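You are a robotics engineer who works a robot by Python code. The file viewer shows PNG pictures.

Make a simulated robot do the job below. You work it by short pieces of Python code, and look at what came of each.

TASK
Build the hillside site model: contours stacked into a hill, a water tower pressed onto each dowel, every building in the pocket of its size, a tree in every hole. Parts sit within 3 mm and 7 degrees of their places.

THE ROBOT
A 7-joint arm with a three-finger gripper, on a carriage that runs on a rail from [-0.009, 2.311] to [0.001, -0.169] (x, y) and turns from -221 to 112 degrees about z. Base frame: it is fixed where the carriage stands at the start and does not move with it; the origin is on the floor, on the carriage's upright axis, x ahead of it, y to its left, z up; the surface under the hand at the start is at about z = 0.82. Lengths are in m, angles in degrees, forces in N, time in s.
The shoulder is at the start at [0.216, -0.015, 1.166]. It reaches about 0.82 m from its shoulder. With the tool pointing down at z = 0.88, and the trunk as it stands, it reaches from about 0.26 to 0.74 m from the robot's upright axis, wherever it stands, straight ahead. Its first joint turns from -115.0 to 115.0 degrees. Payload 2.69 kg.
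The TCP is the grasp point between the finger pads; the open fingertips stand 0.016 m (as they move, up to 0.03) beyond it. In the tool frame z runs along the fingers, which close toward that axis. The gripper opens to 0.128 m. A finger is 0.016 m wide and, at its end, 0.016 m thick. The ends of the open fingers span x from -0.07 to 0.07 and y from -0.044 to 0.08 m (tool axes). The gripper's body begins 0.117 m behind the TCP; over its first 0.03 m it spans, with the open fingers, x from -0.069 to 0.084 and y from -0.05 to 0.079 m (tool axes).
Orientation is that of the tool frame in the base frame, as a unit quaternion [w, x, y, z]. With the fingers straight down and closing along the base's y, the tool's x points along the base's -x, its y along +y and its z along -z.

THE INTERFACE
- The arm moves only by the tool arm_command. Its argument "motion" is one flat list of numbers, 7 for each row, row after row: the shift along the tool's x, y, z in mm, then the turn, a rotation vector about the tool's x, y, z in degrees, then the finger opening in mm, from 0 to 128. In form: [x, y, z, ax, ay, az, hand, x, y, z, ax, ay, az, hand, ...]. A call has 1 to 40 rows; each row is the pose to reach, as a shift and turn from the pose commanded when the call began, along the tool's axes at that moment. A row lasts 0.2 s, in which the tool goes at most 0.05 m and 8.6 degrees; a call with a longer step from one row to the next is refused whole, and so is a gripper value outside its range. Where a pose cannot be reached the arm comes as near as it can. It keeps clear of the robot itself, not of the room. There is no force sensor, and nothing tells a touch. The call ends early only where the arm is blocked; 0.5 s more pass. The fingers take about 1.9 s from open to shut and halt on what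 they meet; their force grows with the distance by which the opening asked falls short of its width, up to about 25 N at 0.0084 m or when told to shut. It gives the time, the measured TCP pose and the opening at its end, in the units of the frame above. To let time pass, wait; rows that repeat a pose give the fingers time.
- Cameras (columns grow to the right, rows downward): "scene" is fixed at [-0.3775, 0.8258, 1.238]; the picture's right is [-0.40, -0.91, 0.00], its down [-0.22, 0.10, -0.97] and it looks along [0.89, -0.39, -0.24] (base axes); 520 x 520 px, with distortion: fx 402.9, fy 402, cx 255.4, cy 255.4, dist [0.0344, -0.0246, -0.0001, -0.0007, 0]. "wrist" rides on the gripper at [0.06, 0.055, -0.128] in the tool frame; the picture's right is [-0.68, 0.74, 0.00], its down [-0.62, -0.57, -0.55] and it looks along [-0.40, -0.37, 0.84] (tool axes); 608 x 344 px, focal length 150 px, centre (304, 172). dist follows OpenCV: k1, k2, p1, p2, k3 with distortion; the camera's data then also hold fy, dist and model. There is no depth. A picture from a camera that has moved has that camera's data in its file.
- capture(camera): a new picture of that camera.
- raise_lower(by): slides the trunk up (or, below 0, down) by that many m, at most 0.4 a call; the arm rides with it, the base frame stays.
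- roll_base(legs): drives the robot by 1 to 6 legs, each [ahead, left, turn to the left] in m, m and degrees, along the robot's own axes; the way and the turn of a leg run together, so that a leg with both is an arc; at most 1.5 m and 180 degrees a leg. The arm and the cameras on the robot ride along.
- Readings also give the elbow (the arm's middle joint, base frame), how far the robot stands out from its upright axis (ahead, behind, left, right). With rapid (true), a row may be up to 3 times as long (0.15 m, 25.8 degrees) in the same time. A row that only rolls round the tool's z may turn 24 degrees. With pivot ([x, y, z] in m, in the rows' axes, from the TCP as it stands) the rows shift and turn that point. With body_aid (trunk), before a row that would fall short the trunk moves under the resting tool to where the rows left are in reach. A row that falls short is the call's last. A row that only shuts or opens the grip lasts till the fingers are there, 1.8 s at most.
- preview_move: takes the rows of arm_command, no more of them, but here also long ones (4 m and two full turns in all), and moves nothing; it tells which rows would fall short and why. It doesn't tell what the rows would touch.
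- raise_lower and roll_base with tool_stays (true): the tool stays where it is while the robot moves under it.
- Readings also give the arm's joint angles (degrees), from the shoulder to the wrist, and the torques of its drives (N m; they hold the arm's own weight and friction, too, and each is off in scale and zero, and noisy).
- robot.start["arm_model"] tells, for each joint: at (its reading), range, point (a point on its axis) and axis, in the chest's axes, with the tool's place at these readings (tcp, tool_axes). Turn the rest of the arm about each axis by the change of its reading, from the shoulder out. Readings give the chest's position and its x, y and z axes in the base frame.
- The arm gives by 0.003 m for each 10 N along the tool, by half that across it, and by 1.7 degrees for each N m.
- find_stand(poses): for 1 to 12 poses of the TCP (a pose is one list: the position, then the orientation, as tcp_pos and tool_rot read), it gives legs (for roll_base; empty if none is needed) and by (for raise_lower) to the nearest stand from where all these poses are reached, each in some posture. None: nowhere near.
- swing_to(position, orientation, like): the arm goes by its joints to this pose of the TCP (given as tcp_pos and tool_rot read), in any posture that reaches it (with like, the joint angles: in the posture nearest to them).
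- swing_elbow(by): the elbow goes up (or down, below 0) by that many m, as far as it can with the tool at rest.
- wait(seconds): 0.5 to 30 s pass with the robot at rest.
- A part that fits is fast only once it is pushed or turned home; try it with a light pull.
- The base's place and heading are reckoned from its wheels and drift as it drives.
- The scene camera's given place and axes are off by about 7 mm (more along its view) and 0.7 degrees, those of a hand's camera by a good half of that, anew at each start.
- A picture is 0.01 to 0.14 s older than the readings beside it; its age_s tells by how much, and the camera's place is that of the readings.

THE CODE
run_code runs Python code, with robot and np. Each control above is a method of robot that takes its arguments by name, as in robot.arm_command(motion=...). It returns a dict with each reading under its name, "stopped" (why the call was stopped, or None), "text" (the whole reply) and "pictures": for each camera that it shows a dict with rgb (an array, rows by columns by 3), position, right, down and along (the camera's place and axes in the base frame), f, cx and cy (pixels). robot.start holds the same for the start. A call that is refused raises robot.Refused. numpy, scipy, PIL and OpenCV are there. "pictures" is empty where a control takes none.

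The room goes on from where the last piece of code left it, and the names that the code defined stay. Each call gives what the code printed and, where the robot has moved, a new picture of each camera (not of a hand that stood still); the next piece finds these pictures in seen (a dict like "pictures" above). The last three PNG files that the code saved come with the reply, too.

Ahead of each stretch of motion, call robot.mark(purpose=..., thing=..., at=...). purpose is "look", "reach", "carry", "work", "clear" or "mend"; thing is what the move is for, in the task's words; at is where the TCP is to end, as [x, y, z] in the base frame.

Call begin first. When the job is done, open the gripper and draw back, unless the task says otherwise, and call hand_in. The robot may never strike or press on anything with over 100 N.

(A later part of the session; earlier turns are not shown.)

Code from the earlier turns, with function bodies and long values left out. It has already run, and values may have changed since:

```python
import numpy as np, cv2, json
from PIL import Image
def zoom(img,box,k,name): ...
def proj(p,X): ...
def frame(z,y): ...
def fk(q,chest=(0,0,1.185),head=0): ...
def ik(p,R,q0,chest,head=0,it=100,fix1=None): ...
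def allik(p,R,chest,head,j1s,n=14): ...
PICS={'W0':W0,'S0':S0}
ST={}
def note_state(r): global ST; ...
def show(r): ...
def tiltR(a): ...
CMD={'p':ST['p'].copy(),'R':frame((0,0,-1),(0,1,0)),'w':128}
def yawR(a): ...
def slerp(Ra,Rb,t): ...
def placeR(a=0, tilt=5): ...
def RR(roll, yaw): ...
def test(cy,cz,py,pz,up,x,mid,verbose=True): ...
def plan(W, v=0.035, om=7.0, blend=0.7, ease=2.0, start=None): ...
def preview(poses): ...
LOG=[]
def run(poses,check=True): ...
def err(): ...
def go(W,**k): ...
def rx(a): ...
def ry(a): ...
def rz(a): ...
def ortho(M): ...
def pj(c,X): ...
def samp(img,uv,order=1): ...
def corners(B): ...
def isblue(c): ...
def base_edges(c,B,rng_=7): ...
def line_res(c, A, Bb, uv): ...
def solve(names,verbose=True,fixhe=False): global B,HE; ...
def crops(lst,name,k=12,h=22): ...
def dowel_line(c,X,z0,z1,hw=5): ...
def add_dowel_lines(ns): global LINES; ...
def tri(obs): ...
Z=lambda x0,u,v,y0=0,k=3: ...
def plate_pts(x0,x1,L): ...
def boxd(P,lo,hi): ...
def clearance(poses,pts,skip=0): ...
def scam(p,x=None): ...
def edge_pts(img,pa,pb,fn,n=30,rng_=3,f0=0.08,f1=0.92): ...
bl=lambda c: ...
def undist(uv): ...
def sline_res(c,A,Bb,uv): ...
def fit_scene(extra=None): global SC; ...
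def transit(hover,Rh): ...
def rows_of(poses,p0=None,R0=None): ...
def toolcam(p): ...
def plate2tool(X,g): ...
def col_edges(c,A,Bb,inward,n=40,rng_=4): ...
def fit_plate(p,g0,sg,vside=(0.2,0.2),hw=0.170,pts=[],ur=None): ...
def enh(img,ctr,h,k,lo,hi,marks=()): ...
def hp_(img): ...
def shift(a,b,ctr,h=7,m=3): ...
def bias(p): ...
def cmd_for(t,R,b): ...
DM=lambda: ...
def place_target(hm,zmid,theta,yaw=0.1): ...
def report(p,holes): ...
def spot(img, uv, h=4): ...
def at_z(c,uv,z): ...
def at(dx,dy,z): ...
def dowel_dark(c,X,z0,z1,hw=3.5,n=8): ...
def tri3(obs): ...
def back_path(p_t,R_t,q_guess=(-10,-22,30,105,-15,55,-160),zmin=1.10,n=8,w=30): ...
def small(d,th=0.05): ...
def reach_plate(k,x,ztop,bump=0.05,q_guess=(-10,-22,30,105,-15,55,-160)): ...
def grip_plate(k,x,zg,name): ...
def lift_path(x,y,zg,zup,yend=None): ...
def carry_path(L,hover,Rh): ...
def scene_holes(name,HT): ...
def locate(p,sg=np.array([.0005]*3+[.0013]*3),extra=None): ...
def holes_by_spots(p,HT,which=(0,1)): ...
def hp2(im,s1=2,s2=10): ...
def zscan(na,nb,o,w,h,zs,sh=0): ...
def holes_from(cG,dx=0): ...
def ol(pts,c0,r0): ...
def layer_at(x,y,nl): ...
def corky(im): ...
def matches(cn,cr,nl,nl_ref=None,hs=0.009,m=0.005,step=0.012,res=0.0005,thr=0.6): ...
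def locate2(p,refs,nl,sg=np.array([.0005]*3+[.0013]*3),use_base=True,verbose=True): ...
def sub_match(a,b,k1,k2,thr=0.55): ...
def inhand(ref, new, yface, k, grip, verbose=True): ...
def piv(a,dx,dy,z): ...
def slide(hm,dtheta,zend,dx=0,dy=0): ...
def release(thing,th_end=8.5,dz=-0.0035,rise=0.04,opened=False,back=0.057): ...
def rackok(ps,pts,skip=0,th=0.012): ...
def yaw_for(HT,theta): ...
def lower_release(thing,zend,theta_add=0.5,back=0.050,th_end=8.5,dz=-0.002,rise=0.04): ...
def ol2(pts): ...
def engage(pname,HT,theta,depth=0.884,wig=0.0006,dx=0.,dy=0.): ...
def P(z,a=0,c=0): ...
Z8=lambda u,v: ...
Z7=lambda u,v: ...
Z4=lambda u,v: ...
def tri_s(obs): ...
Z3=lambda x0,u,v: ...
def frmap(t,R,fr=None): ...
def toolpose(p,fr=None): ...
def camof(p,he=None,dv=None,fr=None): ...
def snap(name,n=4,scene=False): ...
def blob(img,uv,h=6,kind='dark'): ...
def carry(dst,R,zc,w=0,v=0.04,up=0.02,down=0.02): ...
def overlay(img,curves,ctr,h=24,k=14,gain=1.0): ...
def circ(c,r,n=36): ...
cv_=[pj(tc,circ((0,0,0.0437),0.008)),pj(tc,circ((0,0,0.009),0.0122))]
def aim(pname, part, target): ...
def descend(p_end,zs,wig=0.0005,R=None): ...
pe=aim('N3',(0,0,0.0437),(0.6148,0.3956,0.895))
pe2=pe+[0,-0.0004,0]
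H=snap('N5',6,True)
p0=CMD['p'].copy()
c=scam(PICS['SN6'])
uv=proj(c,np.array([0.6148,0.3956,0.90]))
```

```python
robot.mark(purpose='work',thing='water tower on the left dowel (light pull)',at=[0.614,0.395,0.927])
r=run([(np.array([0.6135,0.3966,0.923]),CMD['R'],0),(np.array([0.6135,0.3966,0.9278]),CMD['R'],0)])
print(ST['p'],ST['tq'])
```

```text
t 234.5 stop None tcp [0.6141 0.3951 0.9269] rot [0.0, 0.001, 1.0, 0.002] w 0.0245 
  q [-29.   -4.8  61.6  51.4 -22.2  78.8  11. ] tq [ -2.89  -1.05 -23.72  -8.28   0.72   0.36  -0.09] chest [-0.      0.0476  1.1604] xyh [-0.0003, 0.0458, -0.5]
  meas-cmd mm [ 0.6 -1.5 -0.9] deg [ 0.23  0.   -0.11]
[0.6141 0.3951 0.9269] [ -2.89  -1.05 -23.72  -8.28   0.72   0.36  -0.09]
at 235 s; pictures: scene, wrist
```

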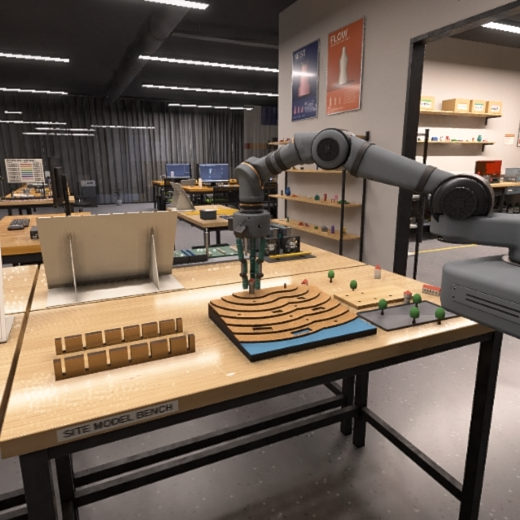

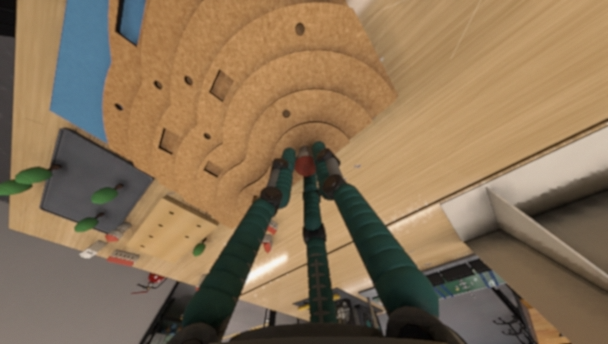

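```python
robot.mark(purpose='clear',thing='water tower on the left dowel',at=[0.6135,0.396,0.965])
p0=CMD['p'].copy()
poses=[(p0,CMD['R'],42)]+plan([(p0+[0,0,0.04],CMD['R'],42,0.02),(np.array([0.585,0.30,0.985]),yawR(3),42)],start=(p0,CMD['R'],42),v=0.04)
r=run(poses)
snap('N7',scene=True)
Image.fromarray(PICS['N7']['rgb']).resize((1216,688),Image.BICUBIC).save('a.png')
c=scam(PICS['SN7']); uv=proj(c,np.array([0.6148,0.3956,0.90]))
zoom(PICS['SN7']['rgb'],(int(uv[0]-30),int(uv[1]-35),int(uv[0]+50),int(uv[1]+25)),10,'z.png')
```

```text
t 237.0 stop None tcp [0.5862 0.2988 0.9851] rot [-0.002, -0.025, 1.0, 0.004] w 0.042 
  q [-21.6  -5.9  39.7  82.4 -18.   67.9   5.2] tq [ -1.66  -0.18 -17.49  -6.56  -0.08   0.03  -0.01] chest [-0.0003  0.0476  1.1607] xyh [-0.0003, 0.0459, -0.5]
  meas-cmd mm [ 1.2 -1.2  0.1] deg [ 0.45  0.24 -0.14]
at 237 s; pictures: scene, wrist, a.png, z.png
```

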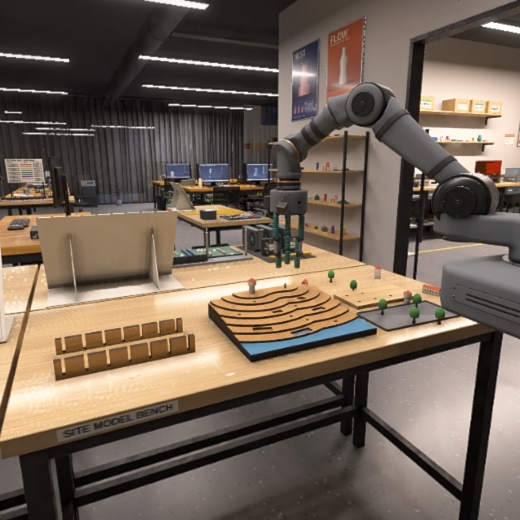

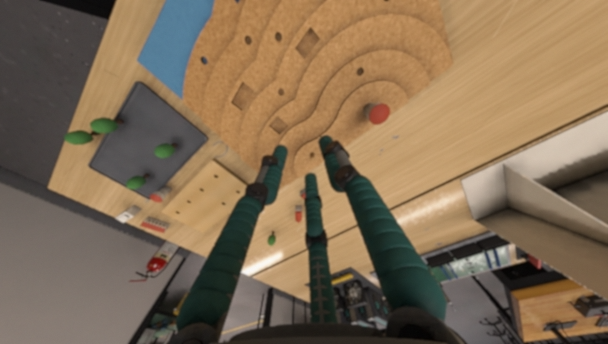

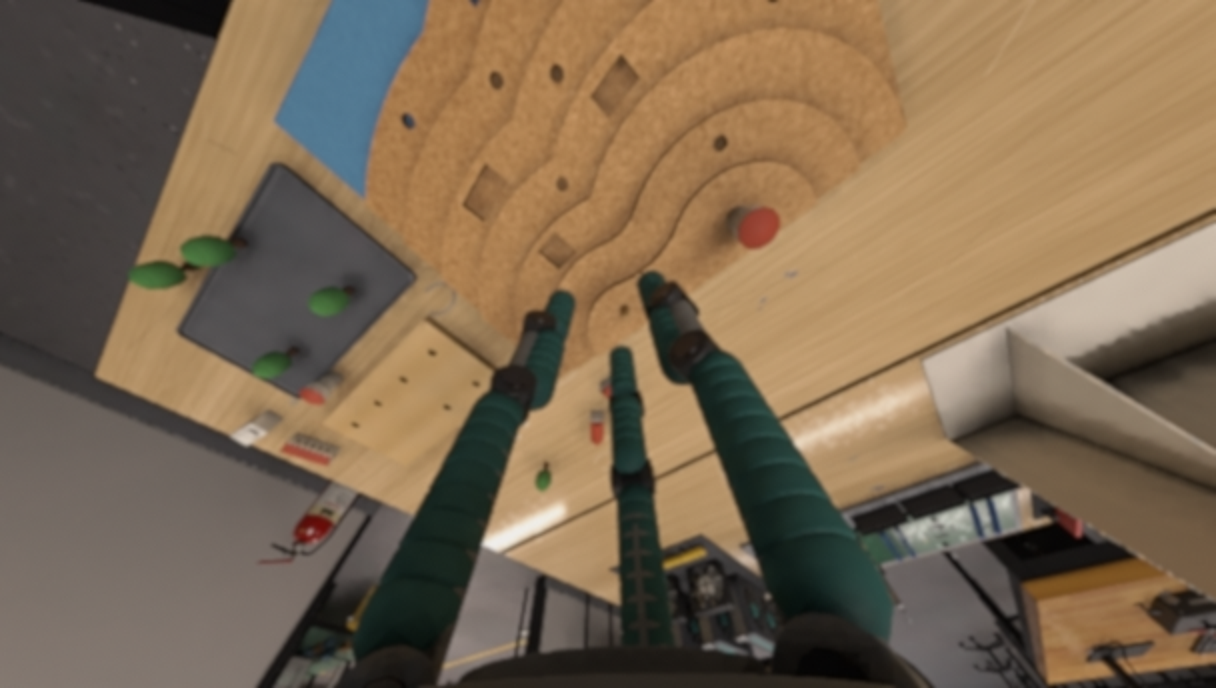

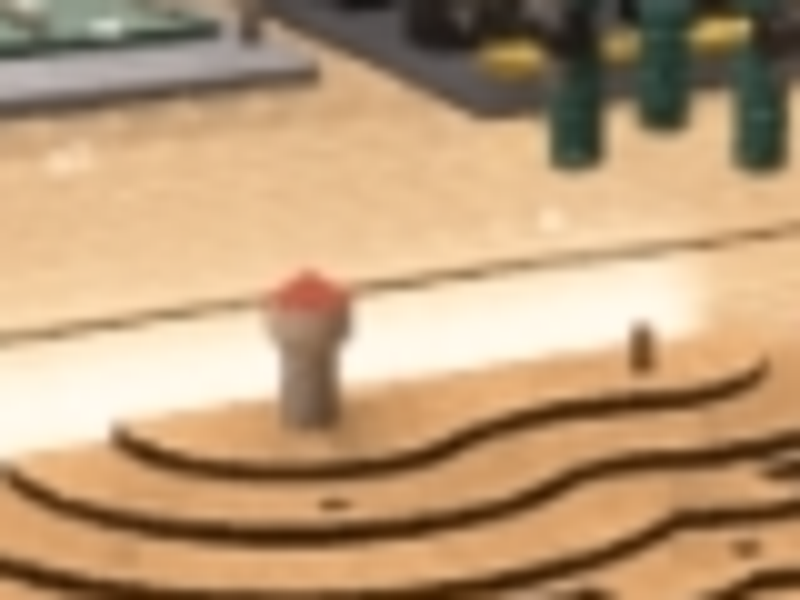

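```python
robot.mark(purpose='reach',thing='second water tower',at=[0.4887,-0.0561,0.869])
r=go([(np.array([0.497,-0.02,0.945]),yawR(12),42),(np.array([0.4880,-0.0555,0.915]),yawR(12),42,0.025)],v=0.045)
snap('B0',scene=True)
c=camof(PICS['B0'])
tb=np.array([0.4887,-0.0561,0.8213])
cur=[pj(c,circ(tb+[0,0,0.0345],0.012)),pj(c,circ(tb,0.008)),pj(c,tb+[0,0,0.044])]
Image.fromarray(overlay(PICS['B0']['rgb'],cur,pj(c,tb+[0,0,0.025])[0],h=30,k=12)).save('z.png')
Image.fromarray(PICS['B0']['rgb']).resize((1216,688),Image.BICUBIC).save('a.png')
```

```text
t 239.8 stop None tcp [ 0.4892 -0.0553  0.9132] rot [0.0, -0.105, 0.994, 0.001] w 0.042 
  q [ 12.7   0.5  28.  130.5  -5.6  24.9 -32.8] tq [ -1.67  -0.04 -12.81  -3.1   -0.2   -0.03   0.09] chest [-0.0003  0.0477  1.1607] xyh [-0.0003, 0.0458, -0.5]
  meas-cmd mm [ 1.2  0.2 -1.8] deg [0.11 0.01 0.06]
at 240 s; pictures: scene, wrist, z.png, a.png
```

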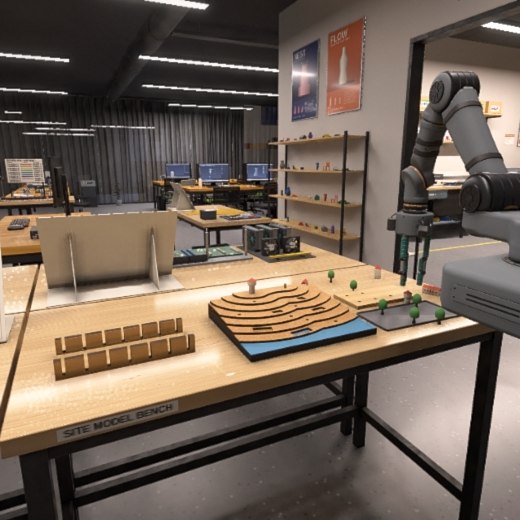

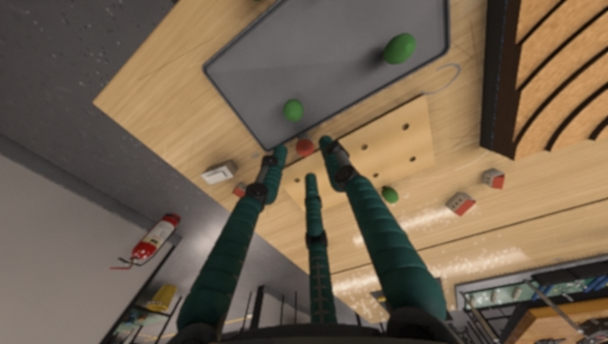

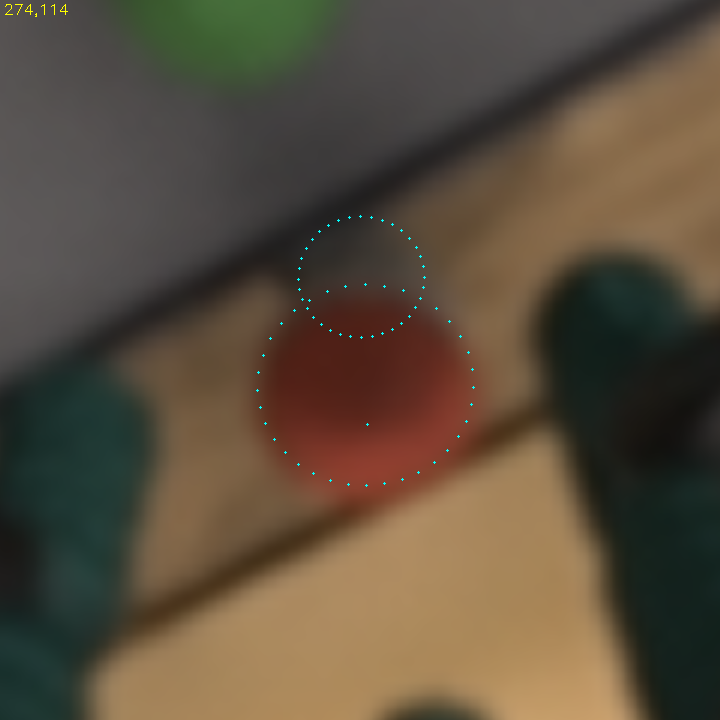

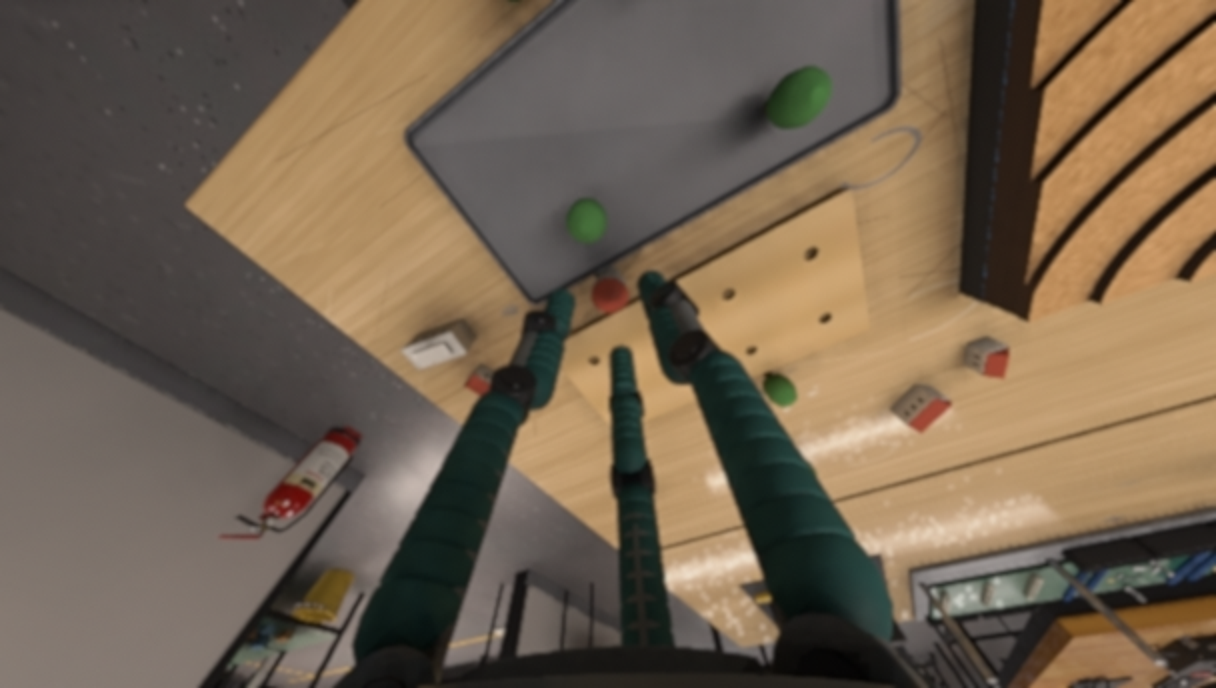

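```python
pB=np.array([0.4892,-0.0566,0.869])-np.array([0.0012,0.0002,-0.0015])
poses=plan([(pB,yawR(12),42)],v=0.02)
poses+= [(pB,yawR(12),0)]
r=run(poses)
snap('B1',scene=True)
c=camof(PICS['B1']); print(c['t'])
tb=np.array([c['t'][0],c['t'][1],0.8213])
cur=[pj(c,circ(tb+[0,0,0.0345],0.012)),pj(c,circ(tb,0.008)),pj(c,tb+[0,0,0.044])]
Image.fromarray(overlay(PICS['B1']['rgb'],cur,pj(c,tb+[0,0,0.025])[0],h=30,k=12,gain=1.6)).save('z.png')
```

```text
t 242.0 stop None tcp [ 0.4885 -0.056   0.8692] rot [0.001, -0.105, 0.994, 0.001] w 0.0245 
  q [ 12.4   1.1  36.8 131.   -2.5  14.  -30.6] tq [ -1.22  -0.27 -13.75  -2.14  -0.02   0.14  -0.07] chest [-0.0004  0.0476  1.1607] xyh [-0.0003, 0.0458, -0.5]
  meas-cmd mm [ 0.5  0.8 -1.3] deg [ 0.13 -0.1   0.06]
[ 0.4882 -0.0563  0.869 ]
at 242 s; pictures: scene, wrist, z.png
```

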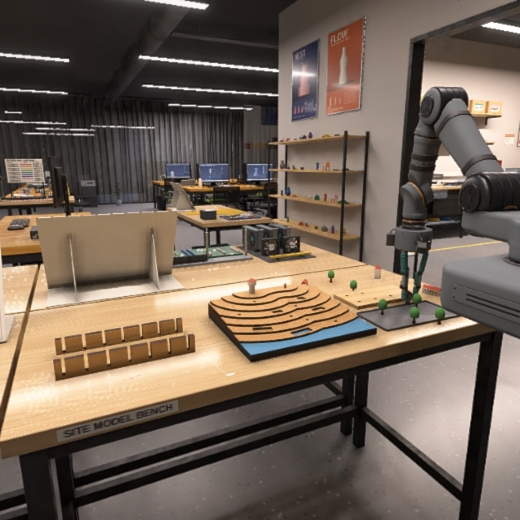

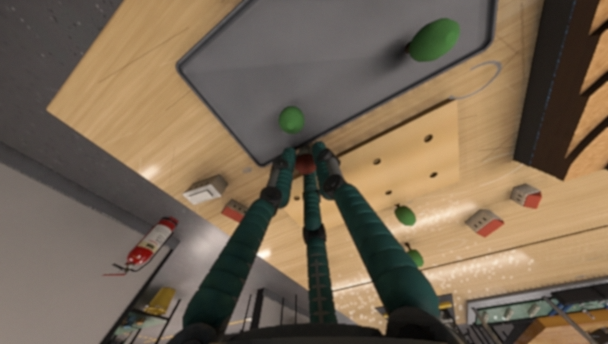

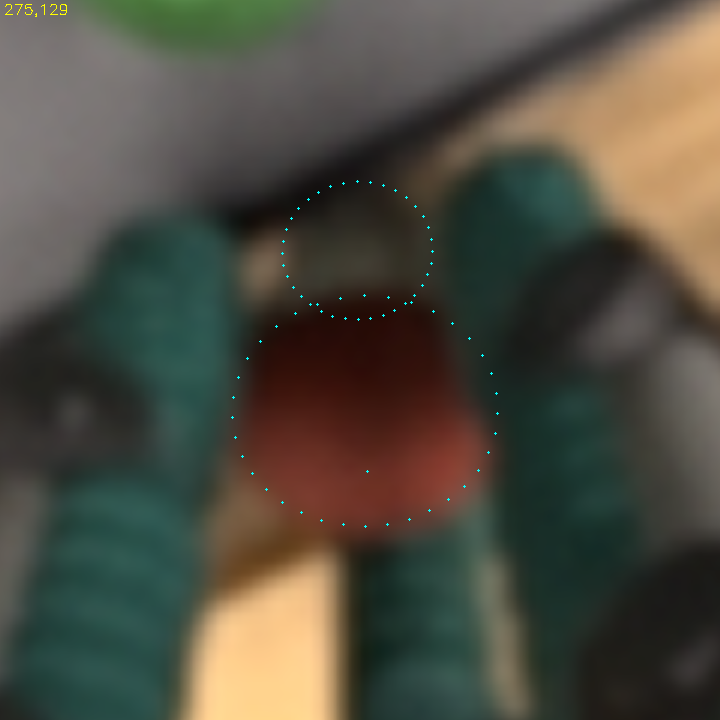

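```python
robot.mark(purpose='carry',thing='second water tower to the right dowel',at=[0.6201,0.2872,0.93])
p0=CMD['p'].copy()
r=go([(p0+[0,0,0.045],yawR(12),0,0.025),(np.array([0.51,0.0,0.965]),yawR(10),0),(np.array([0.605,0.25,0.975]),yawR(1),0),(np.array([0.6186,0.2880,0.962]),yawR(0),0,0.02)],v=0.045)
snap('B2',scene=True)
print(locate2(PICS['B2'],[('N3',7),('T3',7)],7))
c=camof(PICS['B2']); print(c['t'], bias(PICS['B2']))
base=c['t']+c['R']@np.array([0,0,0.0477]); print(base)
dR=np.array([0.6201,0.2872,0.881])
cur=[pj(c,circ(dR,0.003)),pj(c,dR+[0,0,0.014]),pj(c,circ(base,0.008))]
Image.fromarray(overlay(PICS['B2']['rgb'],cur,pj(c,dR+[0,0,0.025])[0],h=30,k=12,gain=1.4)).save('z.png')
cs=scam(PICS['SB2'])
cur=[proj(cs,circ(dR,0.003,8)),proj(cs,dR+[0,0,0.014]),proj(cs,circ(base,0.008,12)),proj(cs,base+[0,0,0.044])]
Image.fromarray(overlay(PICS['SB2']['rgb'],cur,proj(cs,dR+[0,0,0.035]),h=26,k=14)).save('z2.png')
```

```text
t 245.3 stop None tcp [0.6181 0.288  0.9647] rot [-0.002, -0.001, 1.0, 0.004] w 0.0245 
  q [-19.5  -5.7  46.9  73.5 -18.8  70.1   5.1] tq [ -0.69  -0.14 -19.26  -6.11   0.09   0.01   0.03] chest [-0.0005  0.0476  1.1607] xyh [-0.0003, 0.0458, -0.5]
  meas-cmd mm [-0.5  0.   2.7] deg [0.46 0.23 0.11]
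  locate [ 0.59 -0.06 -0.05] [-0.01  0.01 -0.06] cost 23.9 [0, 6, 10, 0]
  matches [59, 47] median px [0.22 0.22]
None
[0.6184 0.2879 0.9645] (array([-0.0002, -0.0001,  0.0025]), array([[ 1.    , -0.0003,  0.0045],
       [ 0.0003,  1.    , -0.006 ],
       [-0.0045,  0.006 ,  1.    ]]))
[0.6182 0.2882 0.9168]
at 245 s; pictures: scene, wrist, z.png, z2.png
```

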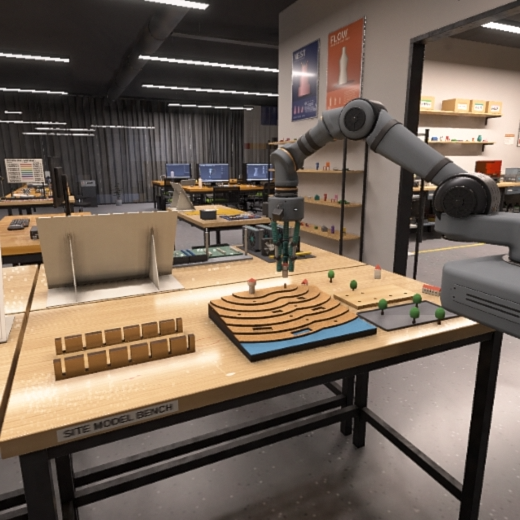

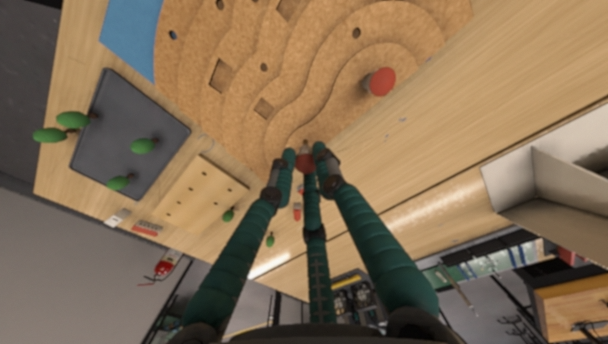

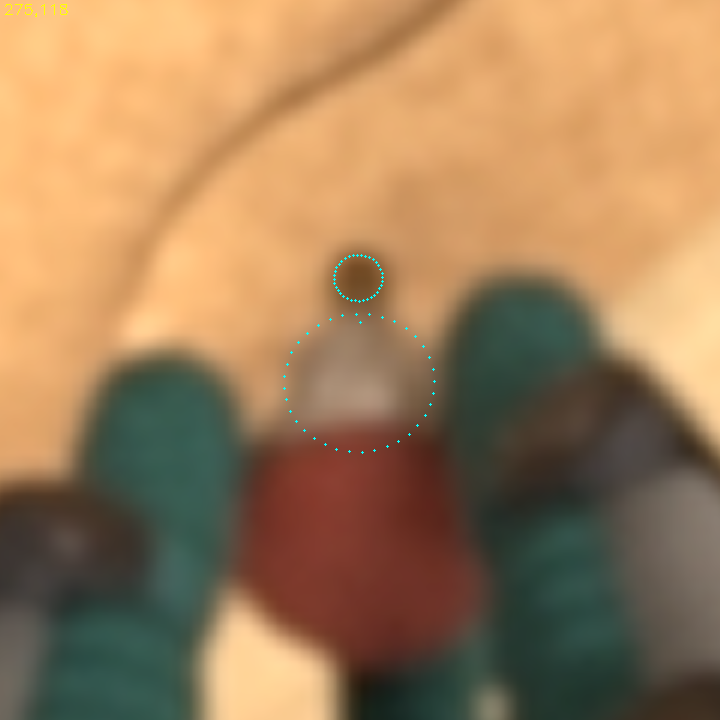

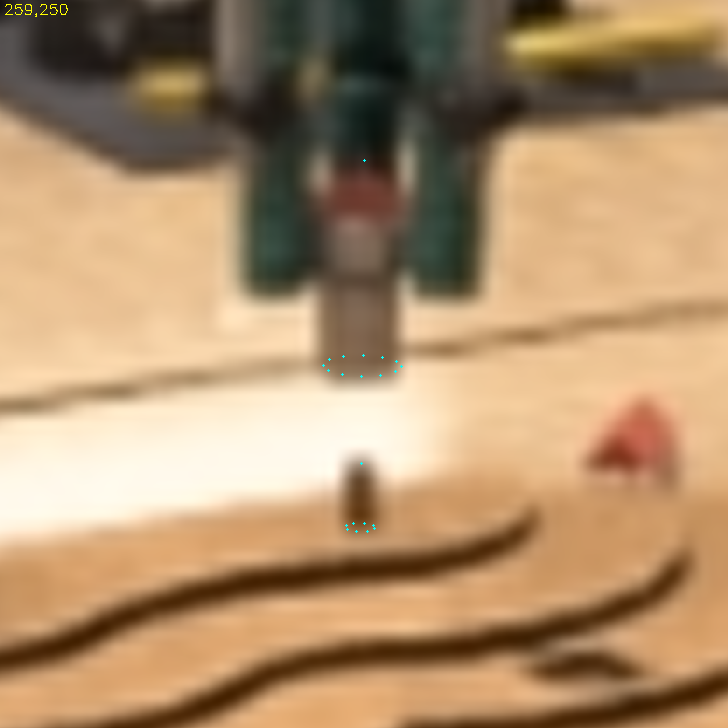

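```python
r=go([(np.array([0.6199,0.2874,0.9435]),yawR(0),0)],v=0.015)
snap('B3')
locate2(PICS['B3'],[('N3',7),('T3',7)],7)
c=camof(PICS['B3']); base=c['t']+c['R']@np.array([0,0,0.0477]); print(base, base-dR)
```

```text
t 246.3 stop None tcp [0.619  0.2868 0.9457] rot [-0.002, -0.001, 1.0, 0.004] w 0.0245 
  q [-19.4  -5.6  49.   74.2 -17.7  66.7   6. ] tq [ -1.    -0.31 -20.15  -5.84   0.12  -0.01   0.02] chest [-0.0005  0.0476  1.1607] xyh [-0.0003, 0.0458, -0.5]
  meas-cmd mm [-0.9 -0.6  2.2] deg [0.46 0.23 0.11]
  locate [ 1.7   0.02 -0.42] [-0.01 -0.04 -0.06] cost 39.2 [0, 4, 10, 0]
  matches [51, 41] median px [0.28 0.31]
[0.6204 0.2874 0.8978] [0.0003 0.0002 0.0168]
at 246 s; pictures: scene, wrist
```

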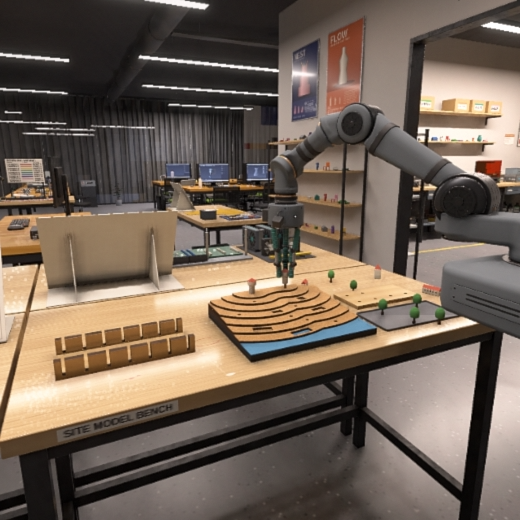

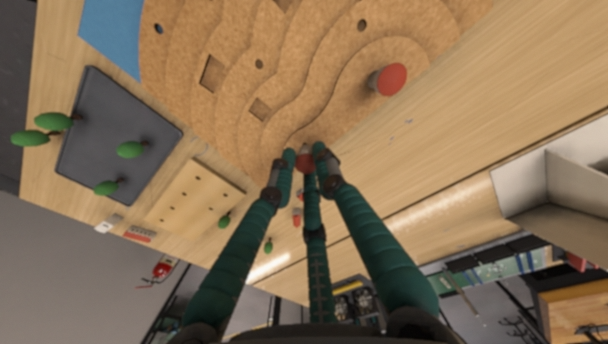

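```python
robot.mark(purpose='work',thing='second water tower onto the right dowel',at=[0.6195,0.287,0.929])
pe=np.array([0.6198,0.2873,0.9405])
r=run(descend(pe,[(0.0005,0,0),(-0.002,0,0),(-0.005,0,0),(-0.008,0,0)]))
```

```text
t 247.3 stop None tcp [0.6196 0.2885 0.9339] rot [-0.001, -0.001, 1.0, 0.004] w 0.0245 
  q [-19.4  -5.7  50.   75.2 -17.   64.2   6.9] tq [ -0.64   0.27 -18.83  -6.5   -0.86  -0.31   0.  ] chest [-0.0011  0.0469  1.1616] xyh [-0.0003, 0.0459, -0.5]
  meas-cmd mm [-0.2  1.2  1.4] deg [0.46 0.11 0.11]
at 247 s; pictures: scene, wrist
```

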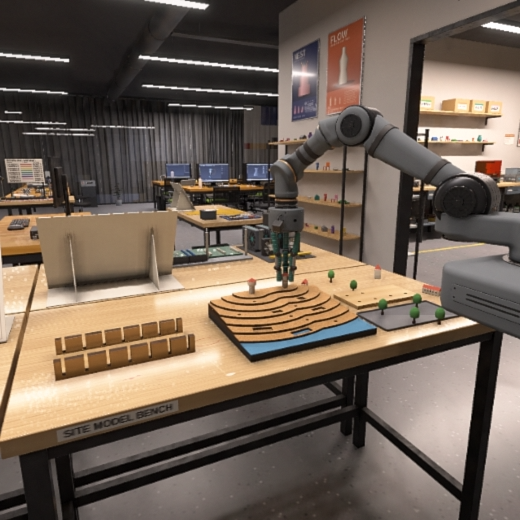

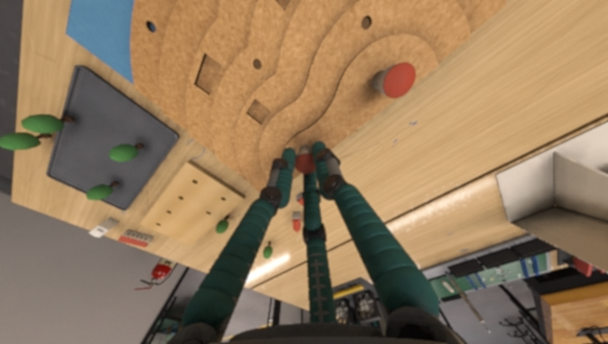

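```python
pe=np.array([0.6199,0.2885,0.929])
r=run(descend(pe,[(0.0,0,0),(-0.003,0,0),(-0.006,0,0),(-0.009,0,0)]))
zs=ST['p'][2]
r=run([(np.array([0.6199,0.2885,zs-0.004]),CMD['R'],0),(np.array([0.6199,0.2885,zs+0.0008]),CMD['R'],0)])
```

```text
t 248.3 stop None tcp [0.6191 0.2877 0.9327] rot [0.003, 0.0, 1.0, 0.003] w 0.0245 
  q [-19.5  -5.7  50.5  75.1 -16.9  63.4   7.4] tq [-1.58 -0.31 -7.04 -1.19  0.11 -0.54  0.05] chest [-0.0035  0.0457  1.1611] xyh [-0.0003, 0.0458, -0.5]
  meas-cmd mm [-0.8 -0.8 12.7] deg [ 0.34 -0.34  0.  ]
t 249.2 stop None tcp [0.6204 0.2884 0.9362] rot [0.001, -0.001, 1.0, 0.001] w 0.0245 
  q [-19.5  -5.7  49.9  74.9 -17.3  64.6   7. ] tq [ -1.72  -0.25 -19.75  -6.87  -0.01  -0.06   0.02] chest [-0.0008  0.0461  1.1611] xyh [-0.0003, 0.0458, -0.5]
  meas-cmd mm [ 0.5 -0.1  2.7] deg [ 0.11 -0.11  0.11]
at 249 s; pictures: scene, wrist
```

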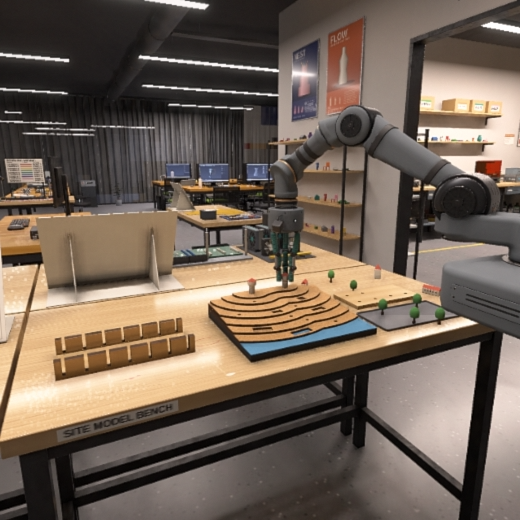

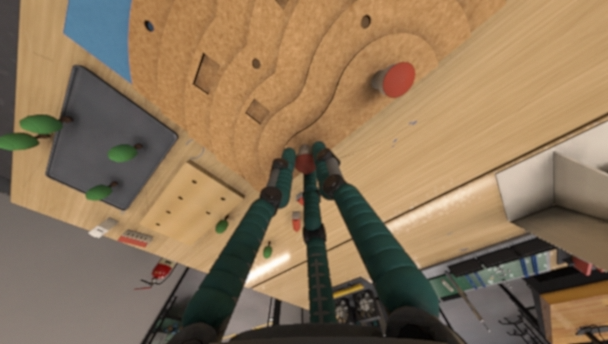

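```python
snap('B4',n=8,scene=True)
locate2(PICS['B4'],[('N3',7),('T3',7)],7)
c=camof(PICS['B4']); base=c['t']+c['R']@np.array([0,0,0.0477]); print(base, base-dR)
cs=scam(PICS['SB4']); dL=np.array([0.6148,0.3956,0.881])
cur=[proj(cs,circ(dR,0.008,8)),proj(cs,circ(base,0.008,12)),proj(cs,base+[0,0,0.044])]
a=overlay(PICS['SB4']['rgb'],cur,proj(cs,dR+[0,0,0.02]),h=20,k=18)
cur=[proj(cs,circ(dL,0.008,12)),proj(cs,dL+[0,0,0.044]),proj(cs,circ(dL+[0,0,0.0345],0.012,12))]
b=overlay(PICS['SB4']['rgb'],cur,proj(cs,dL+[0,0,0.02]),h=20,k=18)
Image.fromarray(np.hstack([b,a])).save('z.png')
cur=[pj(c,circ(dL,0.008)),pj(c,dL+[0,0,0.044]),pj(c,circ(dL+[0,0,0.0345],0.012))]
Image.fromarray(overlay(PICS['B4']['rgb'],cur,pj(c,dL+[0,0,0.025])[0],h=36,k=12)).save('z2.png')
```

```text
locate [ 0.3  -0.08 -1.03] [ 0.03 -0.05 -0.12] cost 39.7 [0, 4, 10, 0]
  matches [48, 36] median px [0.27 0.36]
[0.6206 0.2882 0.8874] [0.0005 0.001  0.0064]
at 249 s; pictures: z.png, z2.png
```

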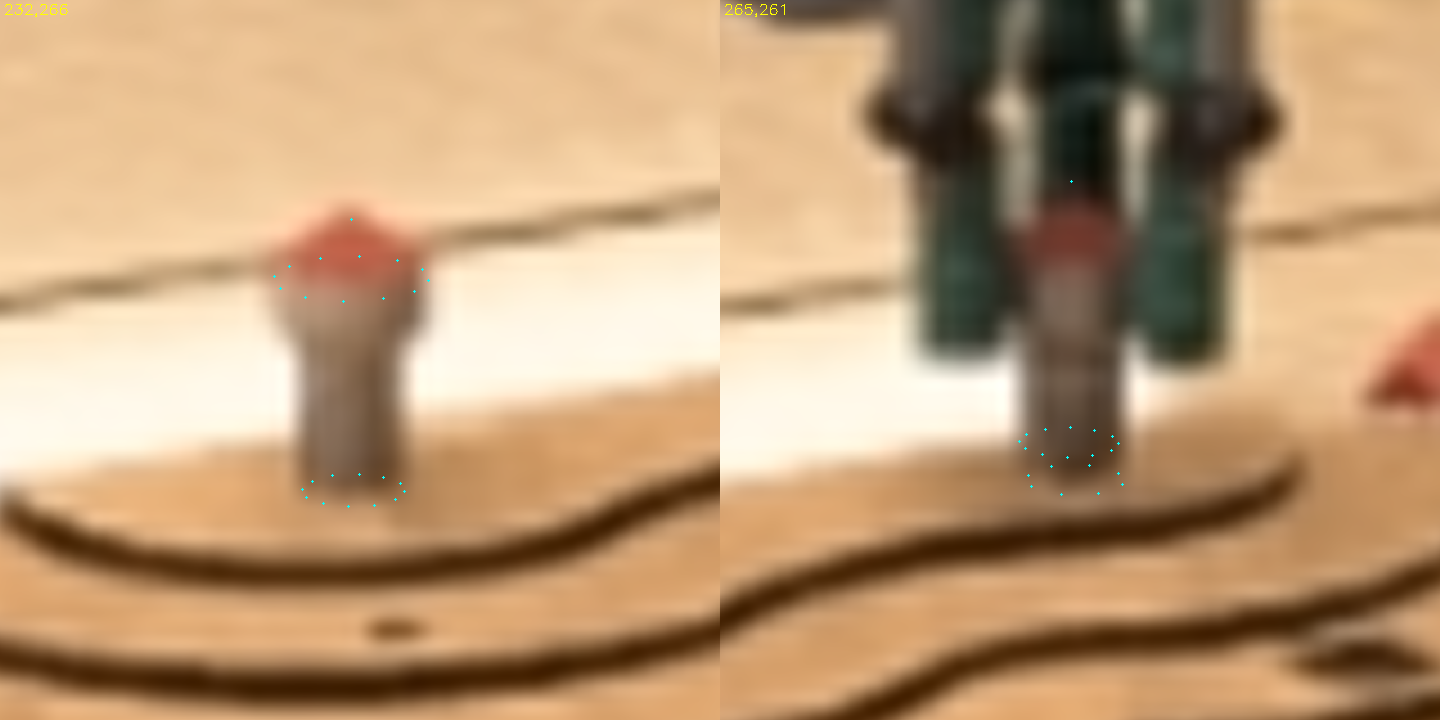

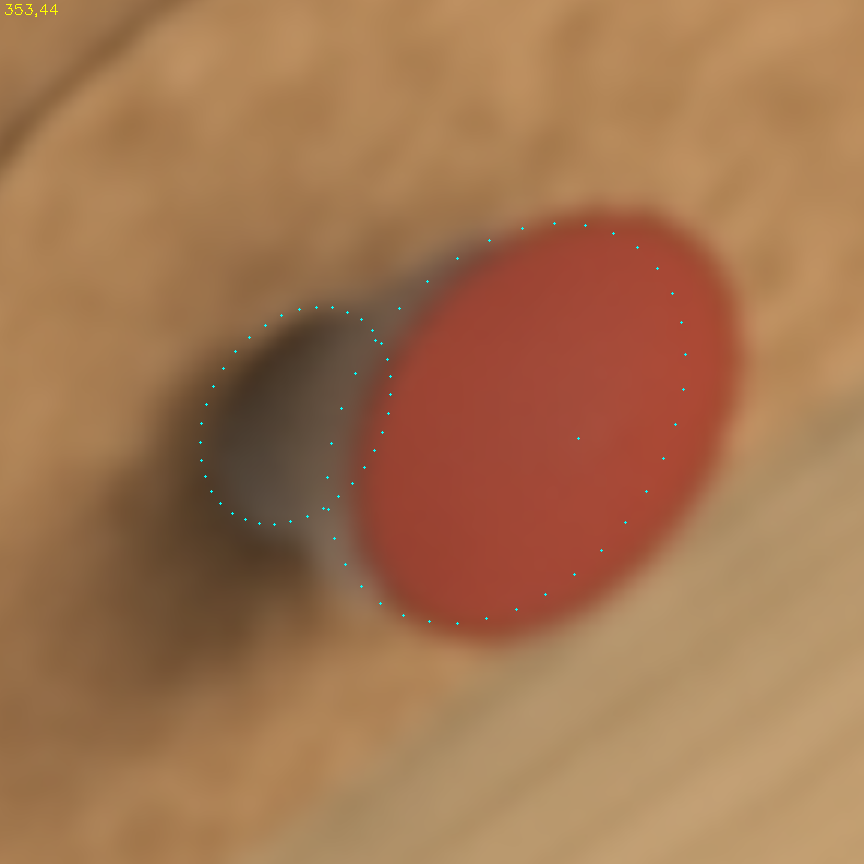

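```python
ims=[]
for n in ['B1','B2','B3','B4']:
    ims.append(overlay(PICS[n]['rgb'],[],(305,158),h=20,k=9,gain=1.4))
Image.fromarray(np.hstack(ims)).save('z.png')
```

```text
at 249 s; pictures: z.png
```

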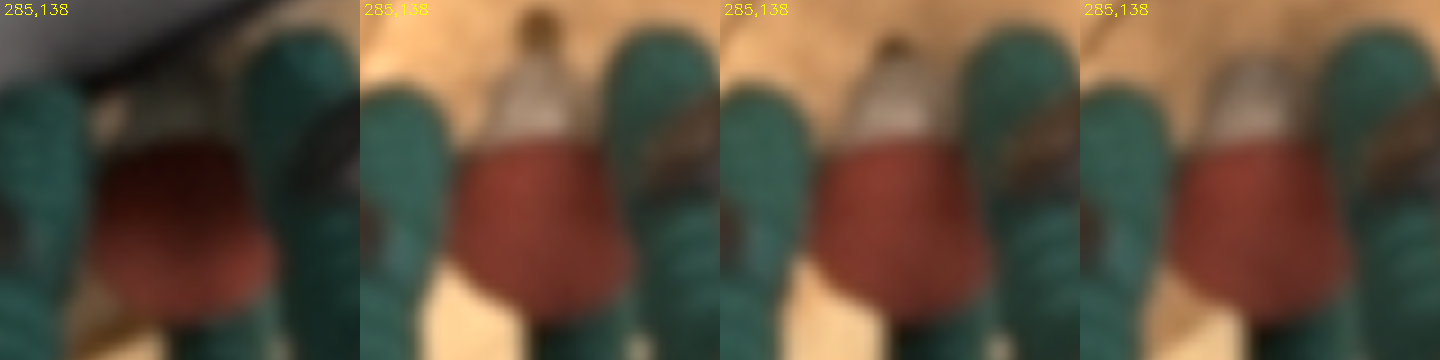

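```python
from scipy.optimize import least_squares
from scipy.ndimage import map_coordinates
def redmap(img):
    I=img.astype(float); return (I[...,0]-I[...,1])/(I[...,0]+I[...,1]+10)
def roof_edge(name,ctr,rpx,n=40):
    img=PICS[name]['rgb']; I=img.astype(float)
    uv=blob(img,ctr,h=int(rpx*1.6)+1,kind='red'); out=[]
    for a in np.linspace(0,2*np.pi,n,endpoint=False):
        d=np.array([np.cos(a),np.sin(a)]); rs=np.arange(0,rpx*2+4,0.1); P=uv+rs[:,None]*d
        col=np.stack([map_coordinates(I[...,k],[P[:,1],P[:,0]],order=1) for k in range(3)],1)
        red=(col[:,0]-col[:,1])/(col[:,0]+1)
        i=np.argmax(red<0.40)
        if i<5: continue
        i0=max(i-20,0); i1=min(i+20,len(rs)-1); c0,c1=col[i0],col[i1]
        f=((col[i0:i1+1]-c0)@(c1-c0))/((c1-c0)@(c1-c0)+1e-9); j=np.argmax(f>0.5)
        out.append(P[i0+j])
    return np.array(out)
def sil_res(c,x,E):
    pts=np.vstack([pj(c,circ(x[:3],x[3],48)),pj(c,x[:3]+[0,0,x[4]])]).astype(np.float32)
    hull=cv2.convexHull(pts)
    H=hull[:,0,:].astype(float); m=H.mean(0); A=H; Bq=np.roll(H,-1,0); N=np.c_[(Bq-A)[:,1],-(Bq-A)[:,0]]; N/=np.linalg.norm(N,axis=1)[:,None]+1e-12
    N*=np.sign(((A-m)*N).sum(1))[:,None]
    return (((E[:,None,:]-A[None])*N[None]).sum(2)).max(1)
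def fit_roof(names,x0,fix=None):
    obs=[]
    for n in names:
        c=camof(PICS[n]); P=pj(c,circ(x0,0.0125)); ctr=P.mean(0); rp=np.linalg.norm(P-ctr,axis=1).max()
        obs.append((n,c,roof_edge(n,ctr,rp)))
    def f(x): 
        x=x*1e-3
        return np.concatenate([sil_res(c,x,E) for n,c,E in obs]+[[(x[3]-0.0125)/0.002,(x[4]-0.009)/0.003]])
    s=least_squares(f,np.r_[x0,0.0125,0.009]*1e3,loss='soft_l1',f_scale=0.3,diff_step=None,x_scale=1.0,jac='3-point',)
    x=s.x*1e-3
    print(np.round(s.x,2),[(n,len(E),round(float(np.median(np.abs(sil_res(c,x,E)))),2)) for n,c,E in obs]); return x
import numpy as _np
def sil_res(c,x,E):
    from scipy.spatial import ConvexHull
    pts=np.vstack([pj(c,circ(x[:3],x[3],48)),pj(c,x[:3]+[0,0,x[4]])]); eq=ConvexHull(pts).equations
    return (E@eq[:,:2].T+eq[:,2]).max(1)
locate2(PICS['N7'],[('N3',7),('T3',7)],7)
xa=fit_roof(['N7','B2','B3','B4'],dL+[0,0,0.038]); print('A rim above cork',xa[2]-0.8813)
ims=[]
for n in ['N0','N1','B0','N7','T1','T2','T0']:
    c=camof(PICS[n]); tb=np.array([0.4887,-0.0561,0.8213])
    ims.append(overlay(PICS[n]['rgb'],[pj(c,circ(tb+[0,0,0.037],0.0125,16)),pj(c,circ(tb,0.008,12))],pj(c,tb+[0,0,0.03])[0],h=20,k=8))
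ims.append(ims[0]*0)
Image.fromarray(np.vstack([np.hstack(ims[:4]),np.hstack(ims[4:])])).save('z.png')
```

```text
locate [ 0.56 -0.42  0.04] [-0.   -0.02 -0.04] cost 19.8 [0, 12, 10, 0]
  matches [79, 68] median px [0.15 0.21]
[614.37 394.75 921.16  12.54   9.  ] [('N7', 40, 0.2), ('B2', 40, 0.15), ('B3', 40, 0.27), ('B4', 40, 0.69)]
A rim above cork 0.03985987085249454
at 249 s; pictures: z.png
```

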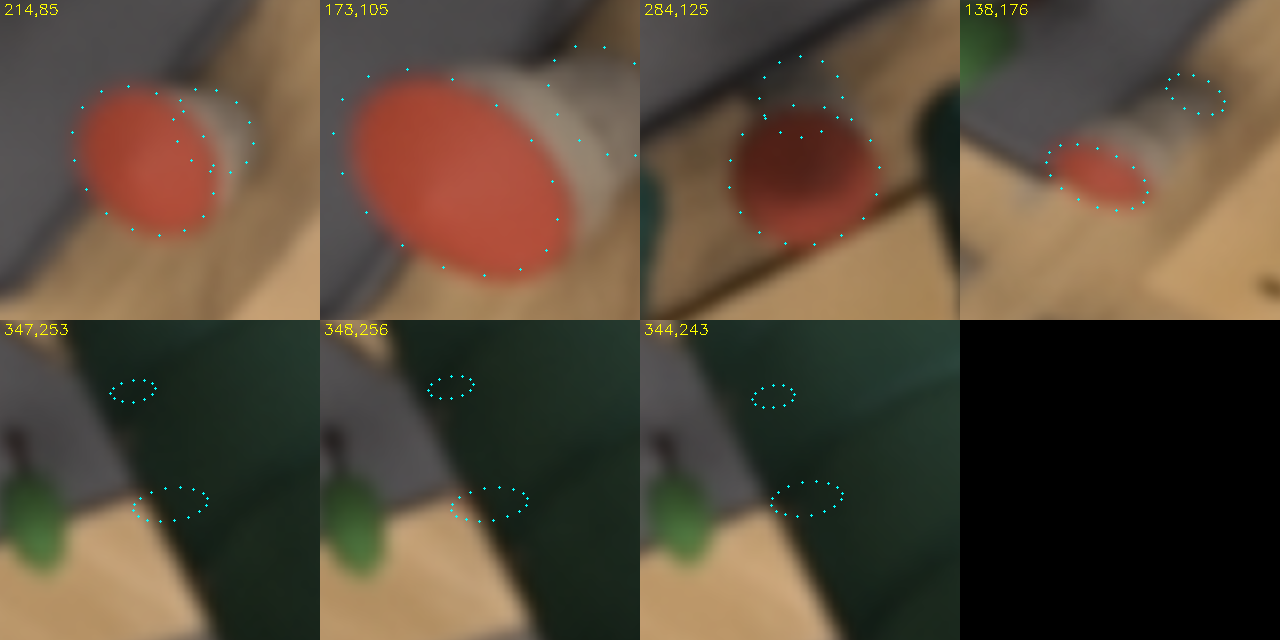

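```python
xb=fit_roof(['N0','N1','B0','N7'],np.array([0.4887,-0.0561,0.8213+0.036])); print('B rim above table',xb[2]-0.8213)
xb=fit_roof(['N0','N1','B0'],np.array([0.4887,-0.0561,0.8213+0.036])); print('B rim above table',xb[2]-0.8213)
xa=fit_roof(['N7','B2','B3'],dL+[0,0,0.038]); print('A rim above cork',xa[2]-0.8813)
# rim of held towers in the tool frame
def held(n,z0):
    c=toolcam(PICS[n]); return c
ims=[]
for n in ['N2','N3','N4','N5','N6','B1','B2','B4']:
    c=toolcam(PICS[n]); 
    print(n,PICS[n].get('tcp',None) is not None, np.round(camof(PICS[n])['t'],4), blob(PICS[n]['rgb'],(305,163),h=13,kind='red'))
    ims.append(overlay(PICS[n]['rgb'],[pj(c,circ([0,0,0.0075],0.0125,24))],(305,160),h=20,k=8,gain=1.4))
Image.fromarray(np.vstack([np.hstack(ims[:4]),np.hstack(ims[4:])])).save('z.png')
```

```text
[489.95 -56.53 857.18  12.55   7.76] [('N0', 40, 0.27), ('N1', 40, 0.1), ('B0', 40, 0.23), ('N7', 40, 0.23)]
B rim above table 0.03587657820211865
[490.03 -56.52 857.22  12.59   9.  ] [('N0', 40, 0.29), ('N1', 40, 0.11), ('B0', 40, 0.23)]
B rim above table 0.035916965049286875
[615.32 395.47 918.43  12.7    9.  ] [('N7', 40, 0.16), ('B2', 40, 0.1), ('B3', 40, 0.1)]
A rim above cork 0.037128591957889756
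N2 True [0.5938 0.0012 0.8771] [304.8795 165.5678]
N3 True [0.6162 0.3939 0.9657] [304.7835 165.527 ]
N4 True [0.6147 0.396  0.9323] [304.6687 165.7998]
N5 True [0.6149 0.3953 0.9278] [304.7696 165.8179]
N6 True [0.6139 0.3952 0.9273] [304.7555 165.8271]
B1 True [ 0.4882 -0.0563  0.869 ] [304.7377 163.1004]
B2 True [0.6184 0.2879 0.9645] [304.8387 163.3096]
B4 True [0.6205 0.288  0.9351] [304.6787 163.4153]
at 249 s; pictures: z.png
```

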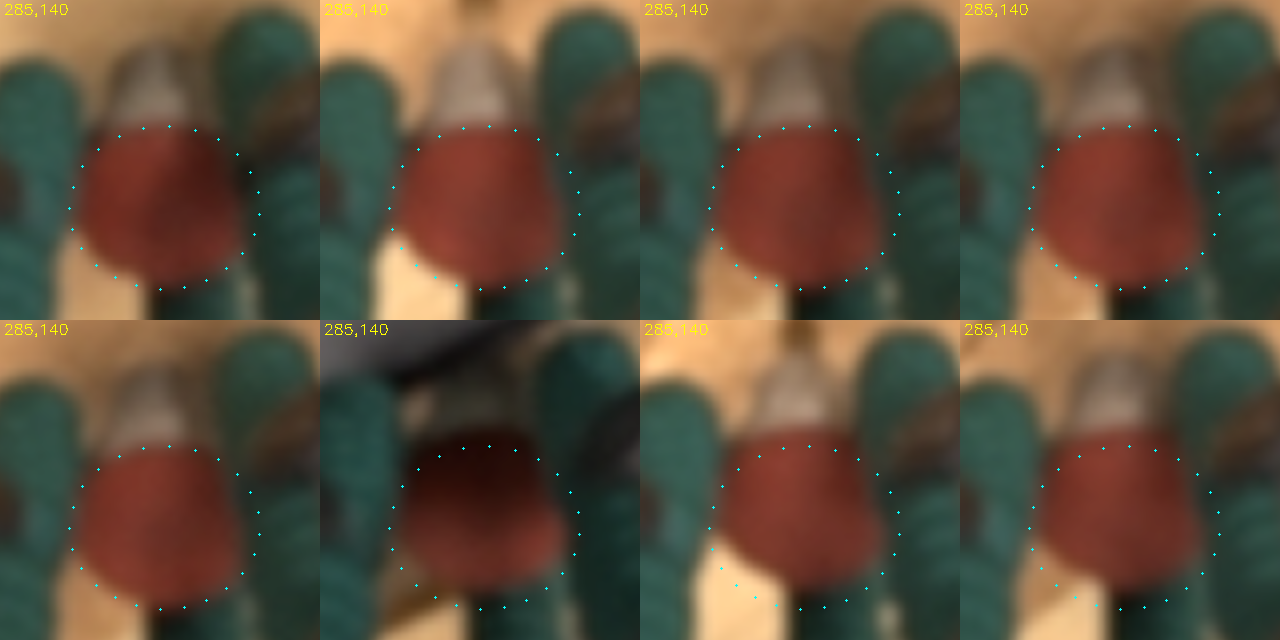

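```python
robot.mark(purpose='mend',thing='second water tower pressed home on the right dowel',at=[0.6195,0.288,0.931])
def step(p,R=None,w=0):
    R=CMD['R'] if R is None else R
    r=robot.arm_command(motion=rows_of([(np.array(p),R,w)])); note_state(r); CMD.update(p=np.array(p),R=R,w=w)
    print(np.round(CMD['p'],4),np.round(ST['p'],4),np.round((ST['p']-CMD['p'])*1e3,1),ST['tq'][:6],ST['w'],r['stopped']); return r
for z in [0.9315,0.9295,0.9275,0.9255,0.9235,0.9215,0.919]:
    step([0.6199,0.2885,z])
snap('B5',n=8,scene=True)
locate2(PICS['B5'],[('N3',7),('T3',7)],7); print(camof(PICS['B5'])['t'])
cs=scam(PICS['SB5'])
a=overlay(PICS['SB5']['rgb'],[proj(cs,circ(dR,0.008,12)),proj(cs,circ(dR+[0,0,0.036],0.0125,12))],proj(cs,dR+[0,0,0.02]),h=20,k=18)
b=overlay(PICS['SB5']['rgb'],[proj(cs,circ(dL,0.008,12)),proj(cs,circ(dL+[0,0,0.036],0.0125,12))],proj(cs,dL+[0,0,0.02]),h=20,k=18)
Image.fromarray(np.hstack([b,a])).save('z.png')
```

```text
[0.6199 0.2885 0.9315] [0.6194 0.2886 0.9321] [-0.5  0.1  0.6] [ -1.06  -0.44 -20.29  -6.08   0.31  -0.11] 0.0245 None
[0.6199 0.2885 0.9295] [0.6194 0.2891 0.9311] [-0.5  0.6  1.6] [ -2.09  -0.33 -18.69  -6.63   0.29  -0.24] 0.0245 None
[0.6199 0.2885 0.9275] [0.6192 0.289  0.9311] [-0.7  0.5  3.6] [ -1.69  -0.51 -15.86  -4.7    0.41  -0.11] 0.0245 None
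[0.6199 0.2885 0.9255] [0.6192 0.2889 0.931 ] [-0.7  0.4  5.5] [ -1.37  -0.19 -13.92  -3.89   0.34  -0.17] 0.0245 None
[0.6199 0.2885 0.9235] [0.6192 0.2889 0.931 ] [-0.7  0.4  7.5] [ -2.93  -0.39 -11.94  -3.48   0.4   -0.22] 0.0245 None
[0.6199 0.2885 0.9215] [0.6192 0.289  0.931 ] [-0.7  0.5  9.5] [-2.38 -0.64 -9.73 -2.68  0.69 -0.42] 0.0245 None
[0.6199 0.2885 0.919 ] [0.6193 0.2889 0.9309] [-0.6  0.4 11.9] [-2.73 -1.15 -7.9  -1.71  0.68 -0.4 ] 0.0245 None
  locate [ 0.29 -0.46  0.21] [-0.02  0.03 -0.01] cost 29.1 [0, 3, 10, 0]
  matches [48, 38] median px [0.26 0.26]
[0.6203 0.2879 0.9313]
at 252 s; pictures: scene, wrist, z.png
```

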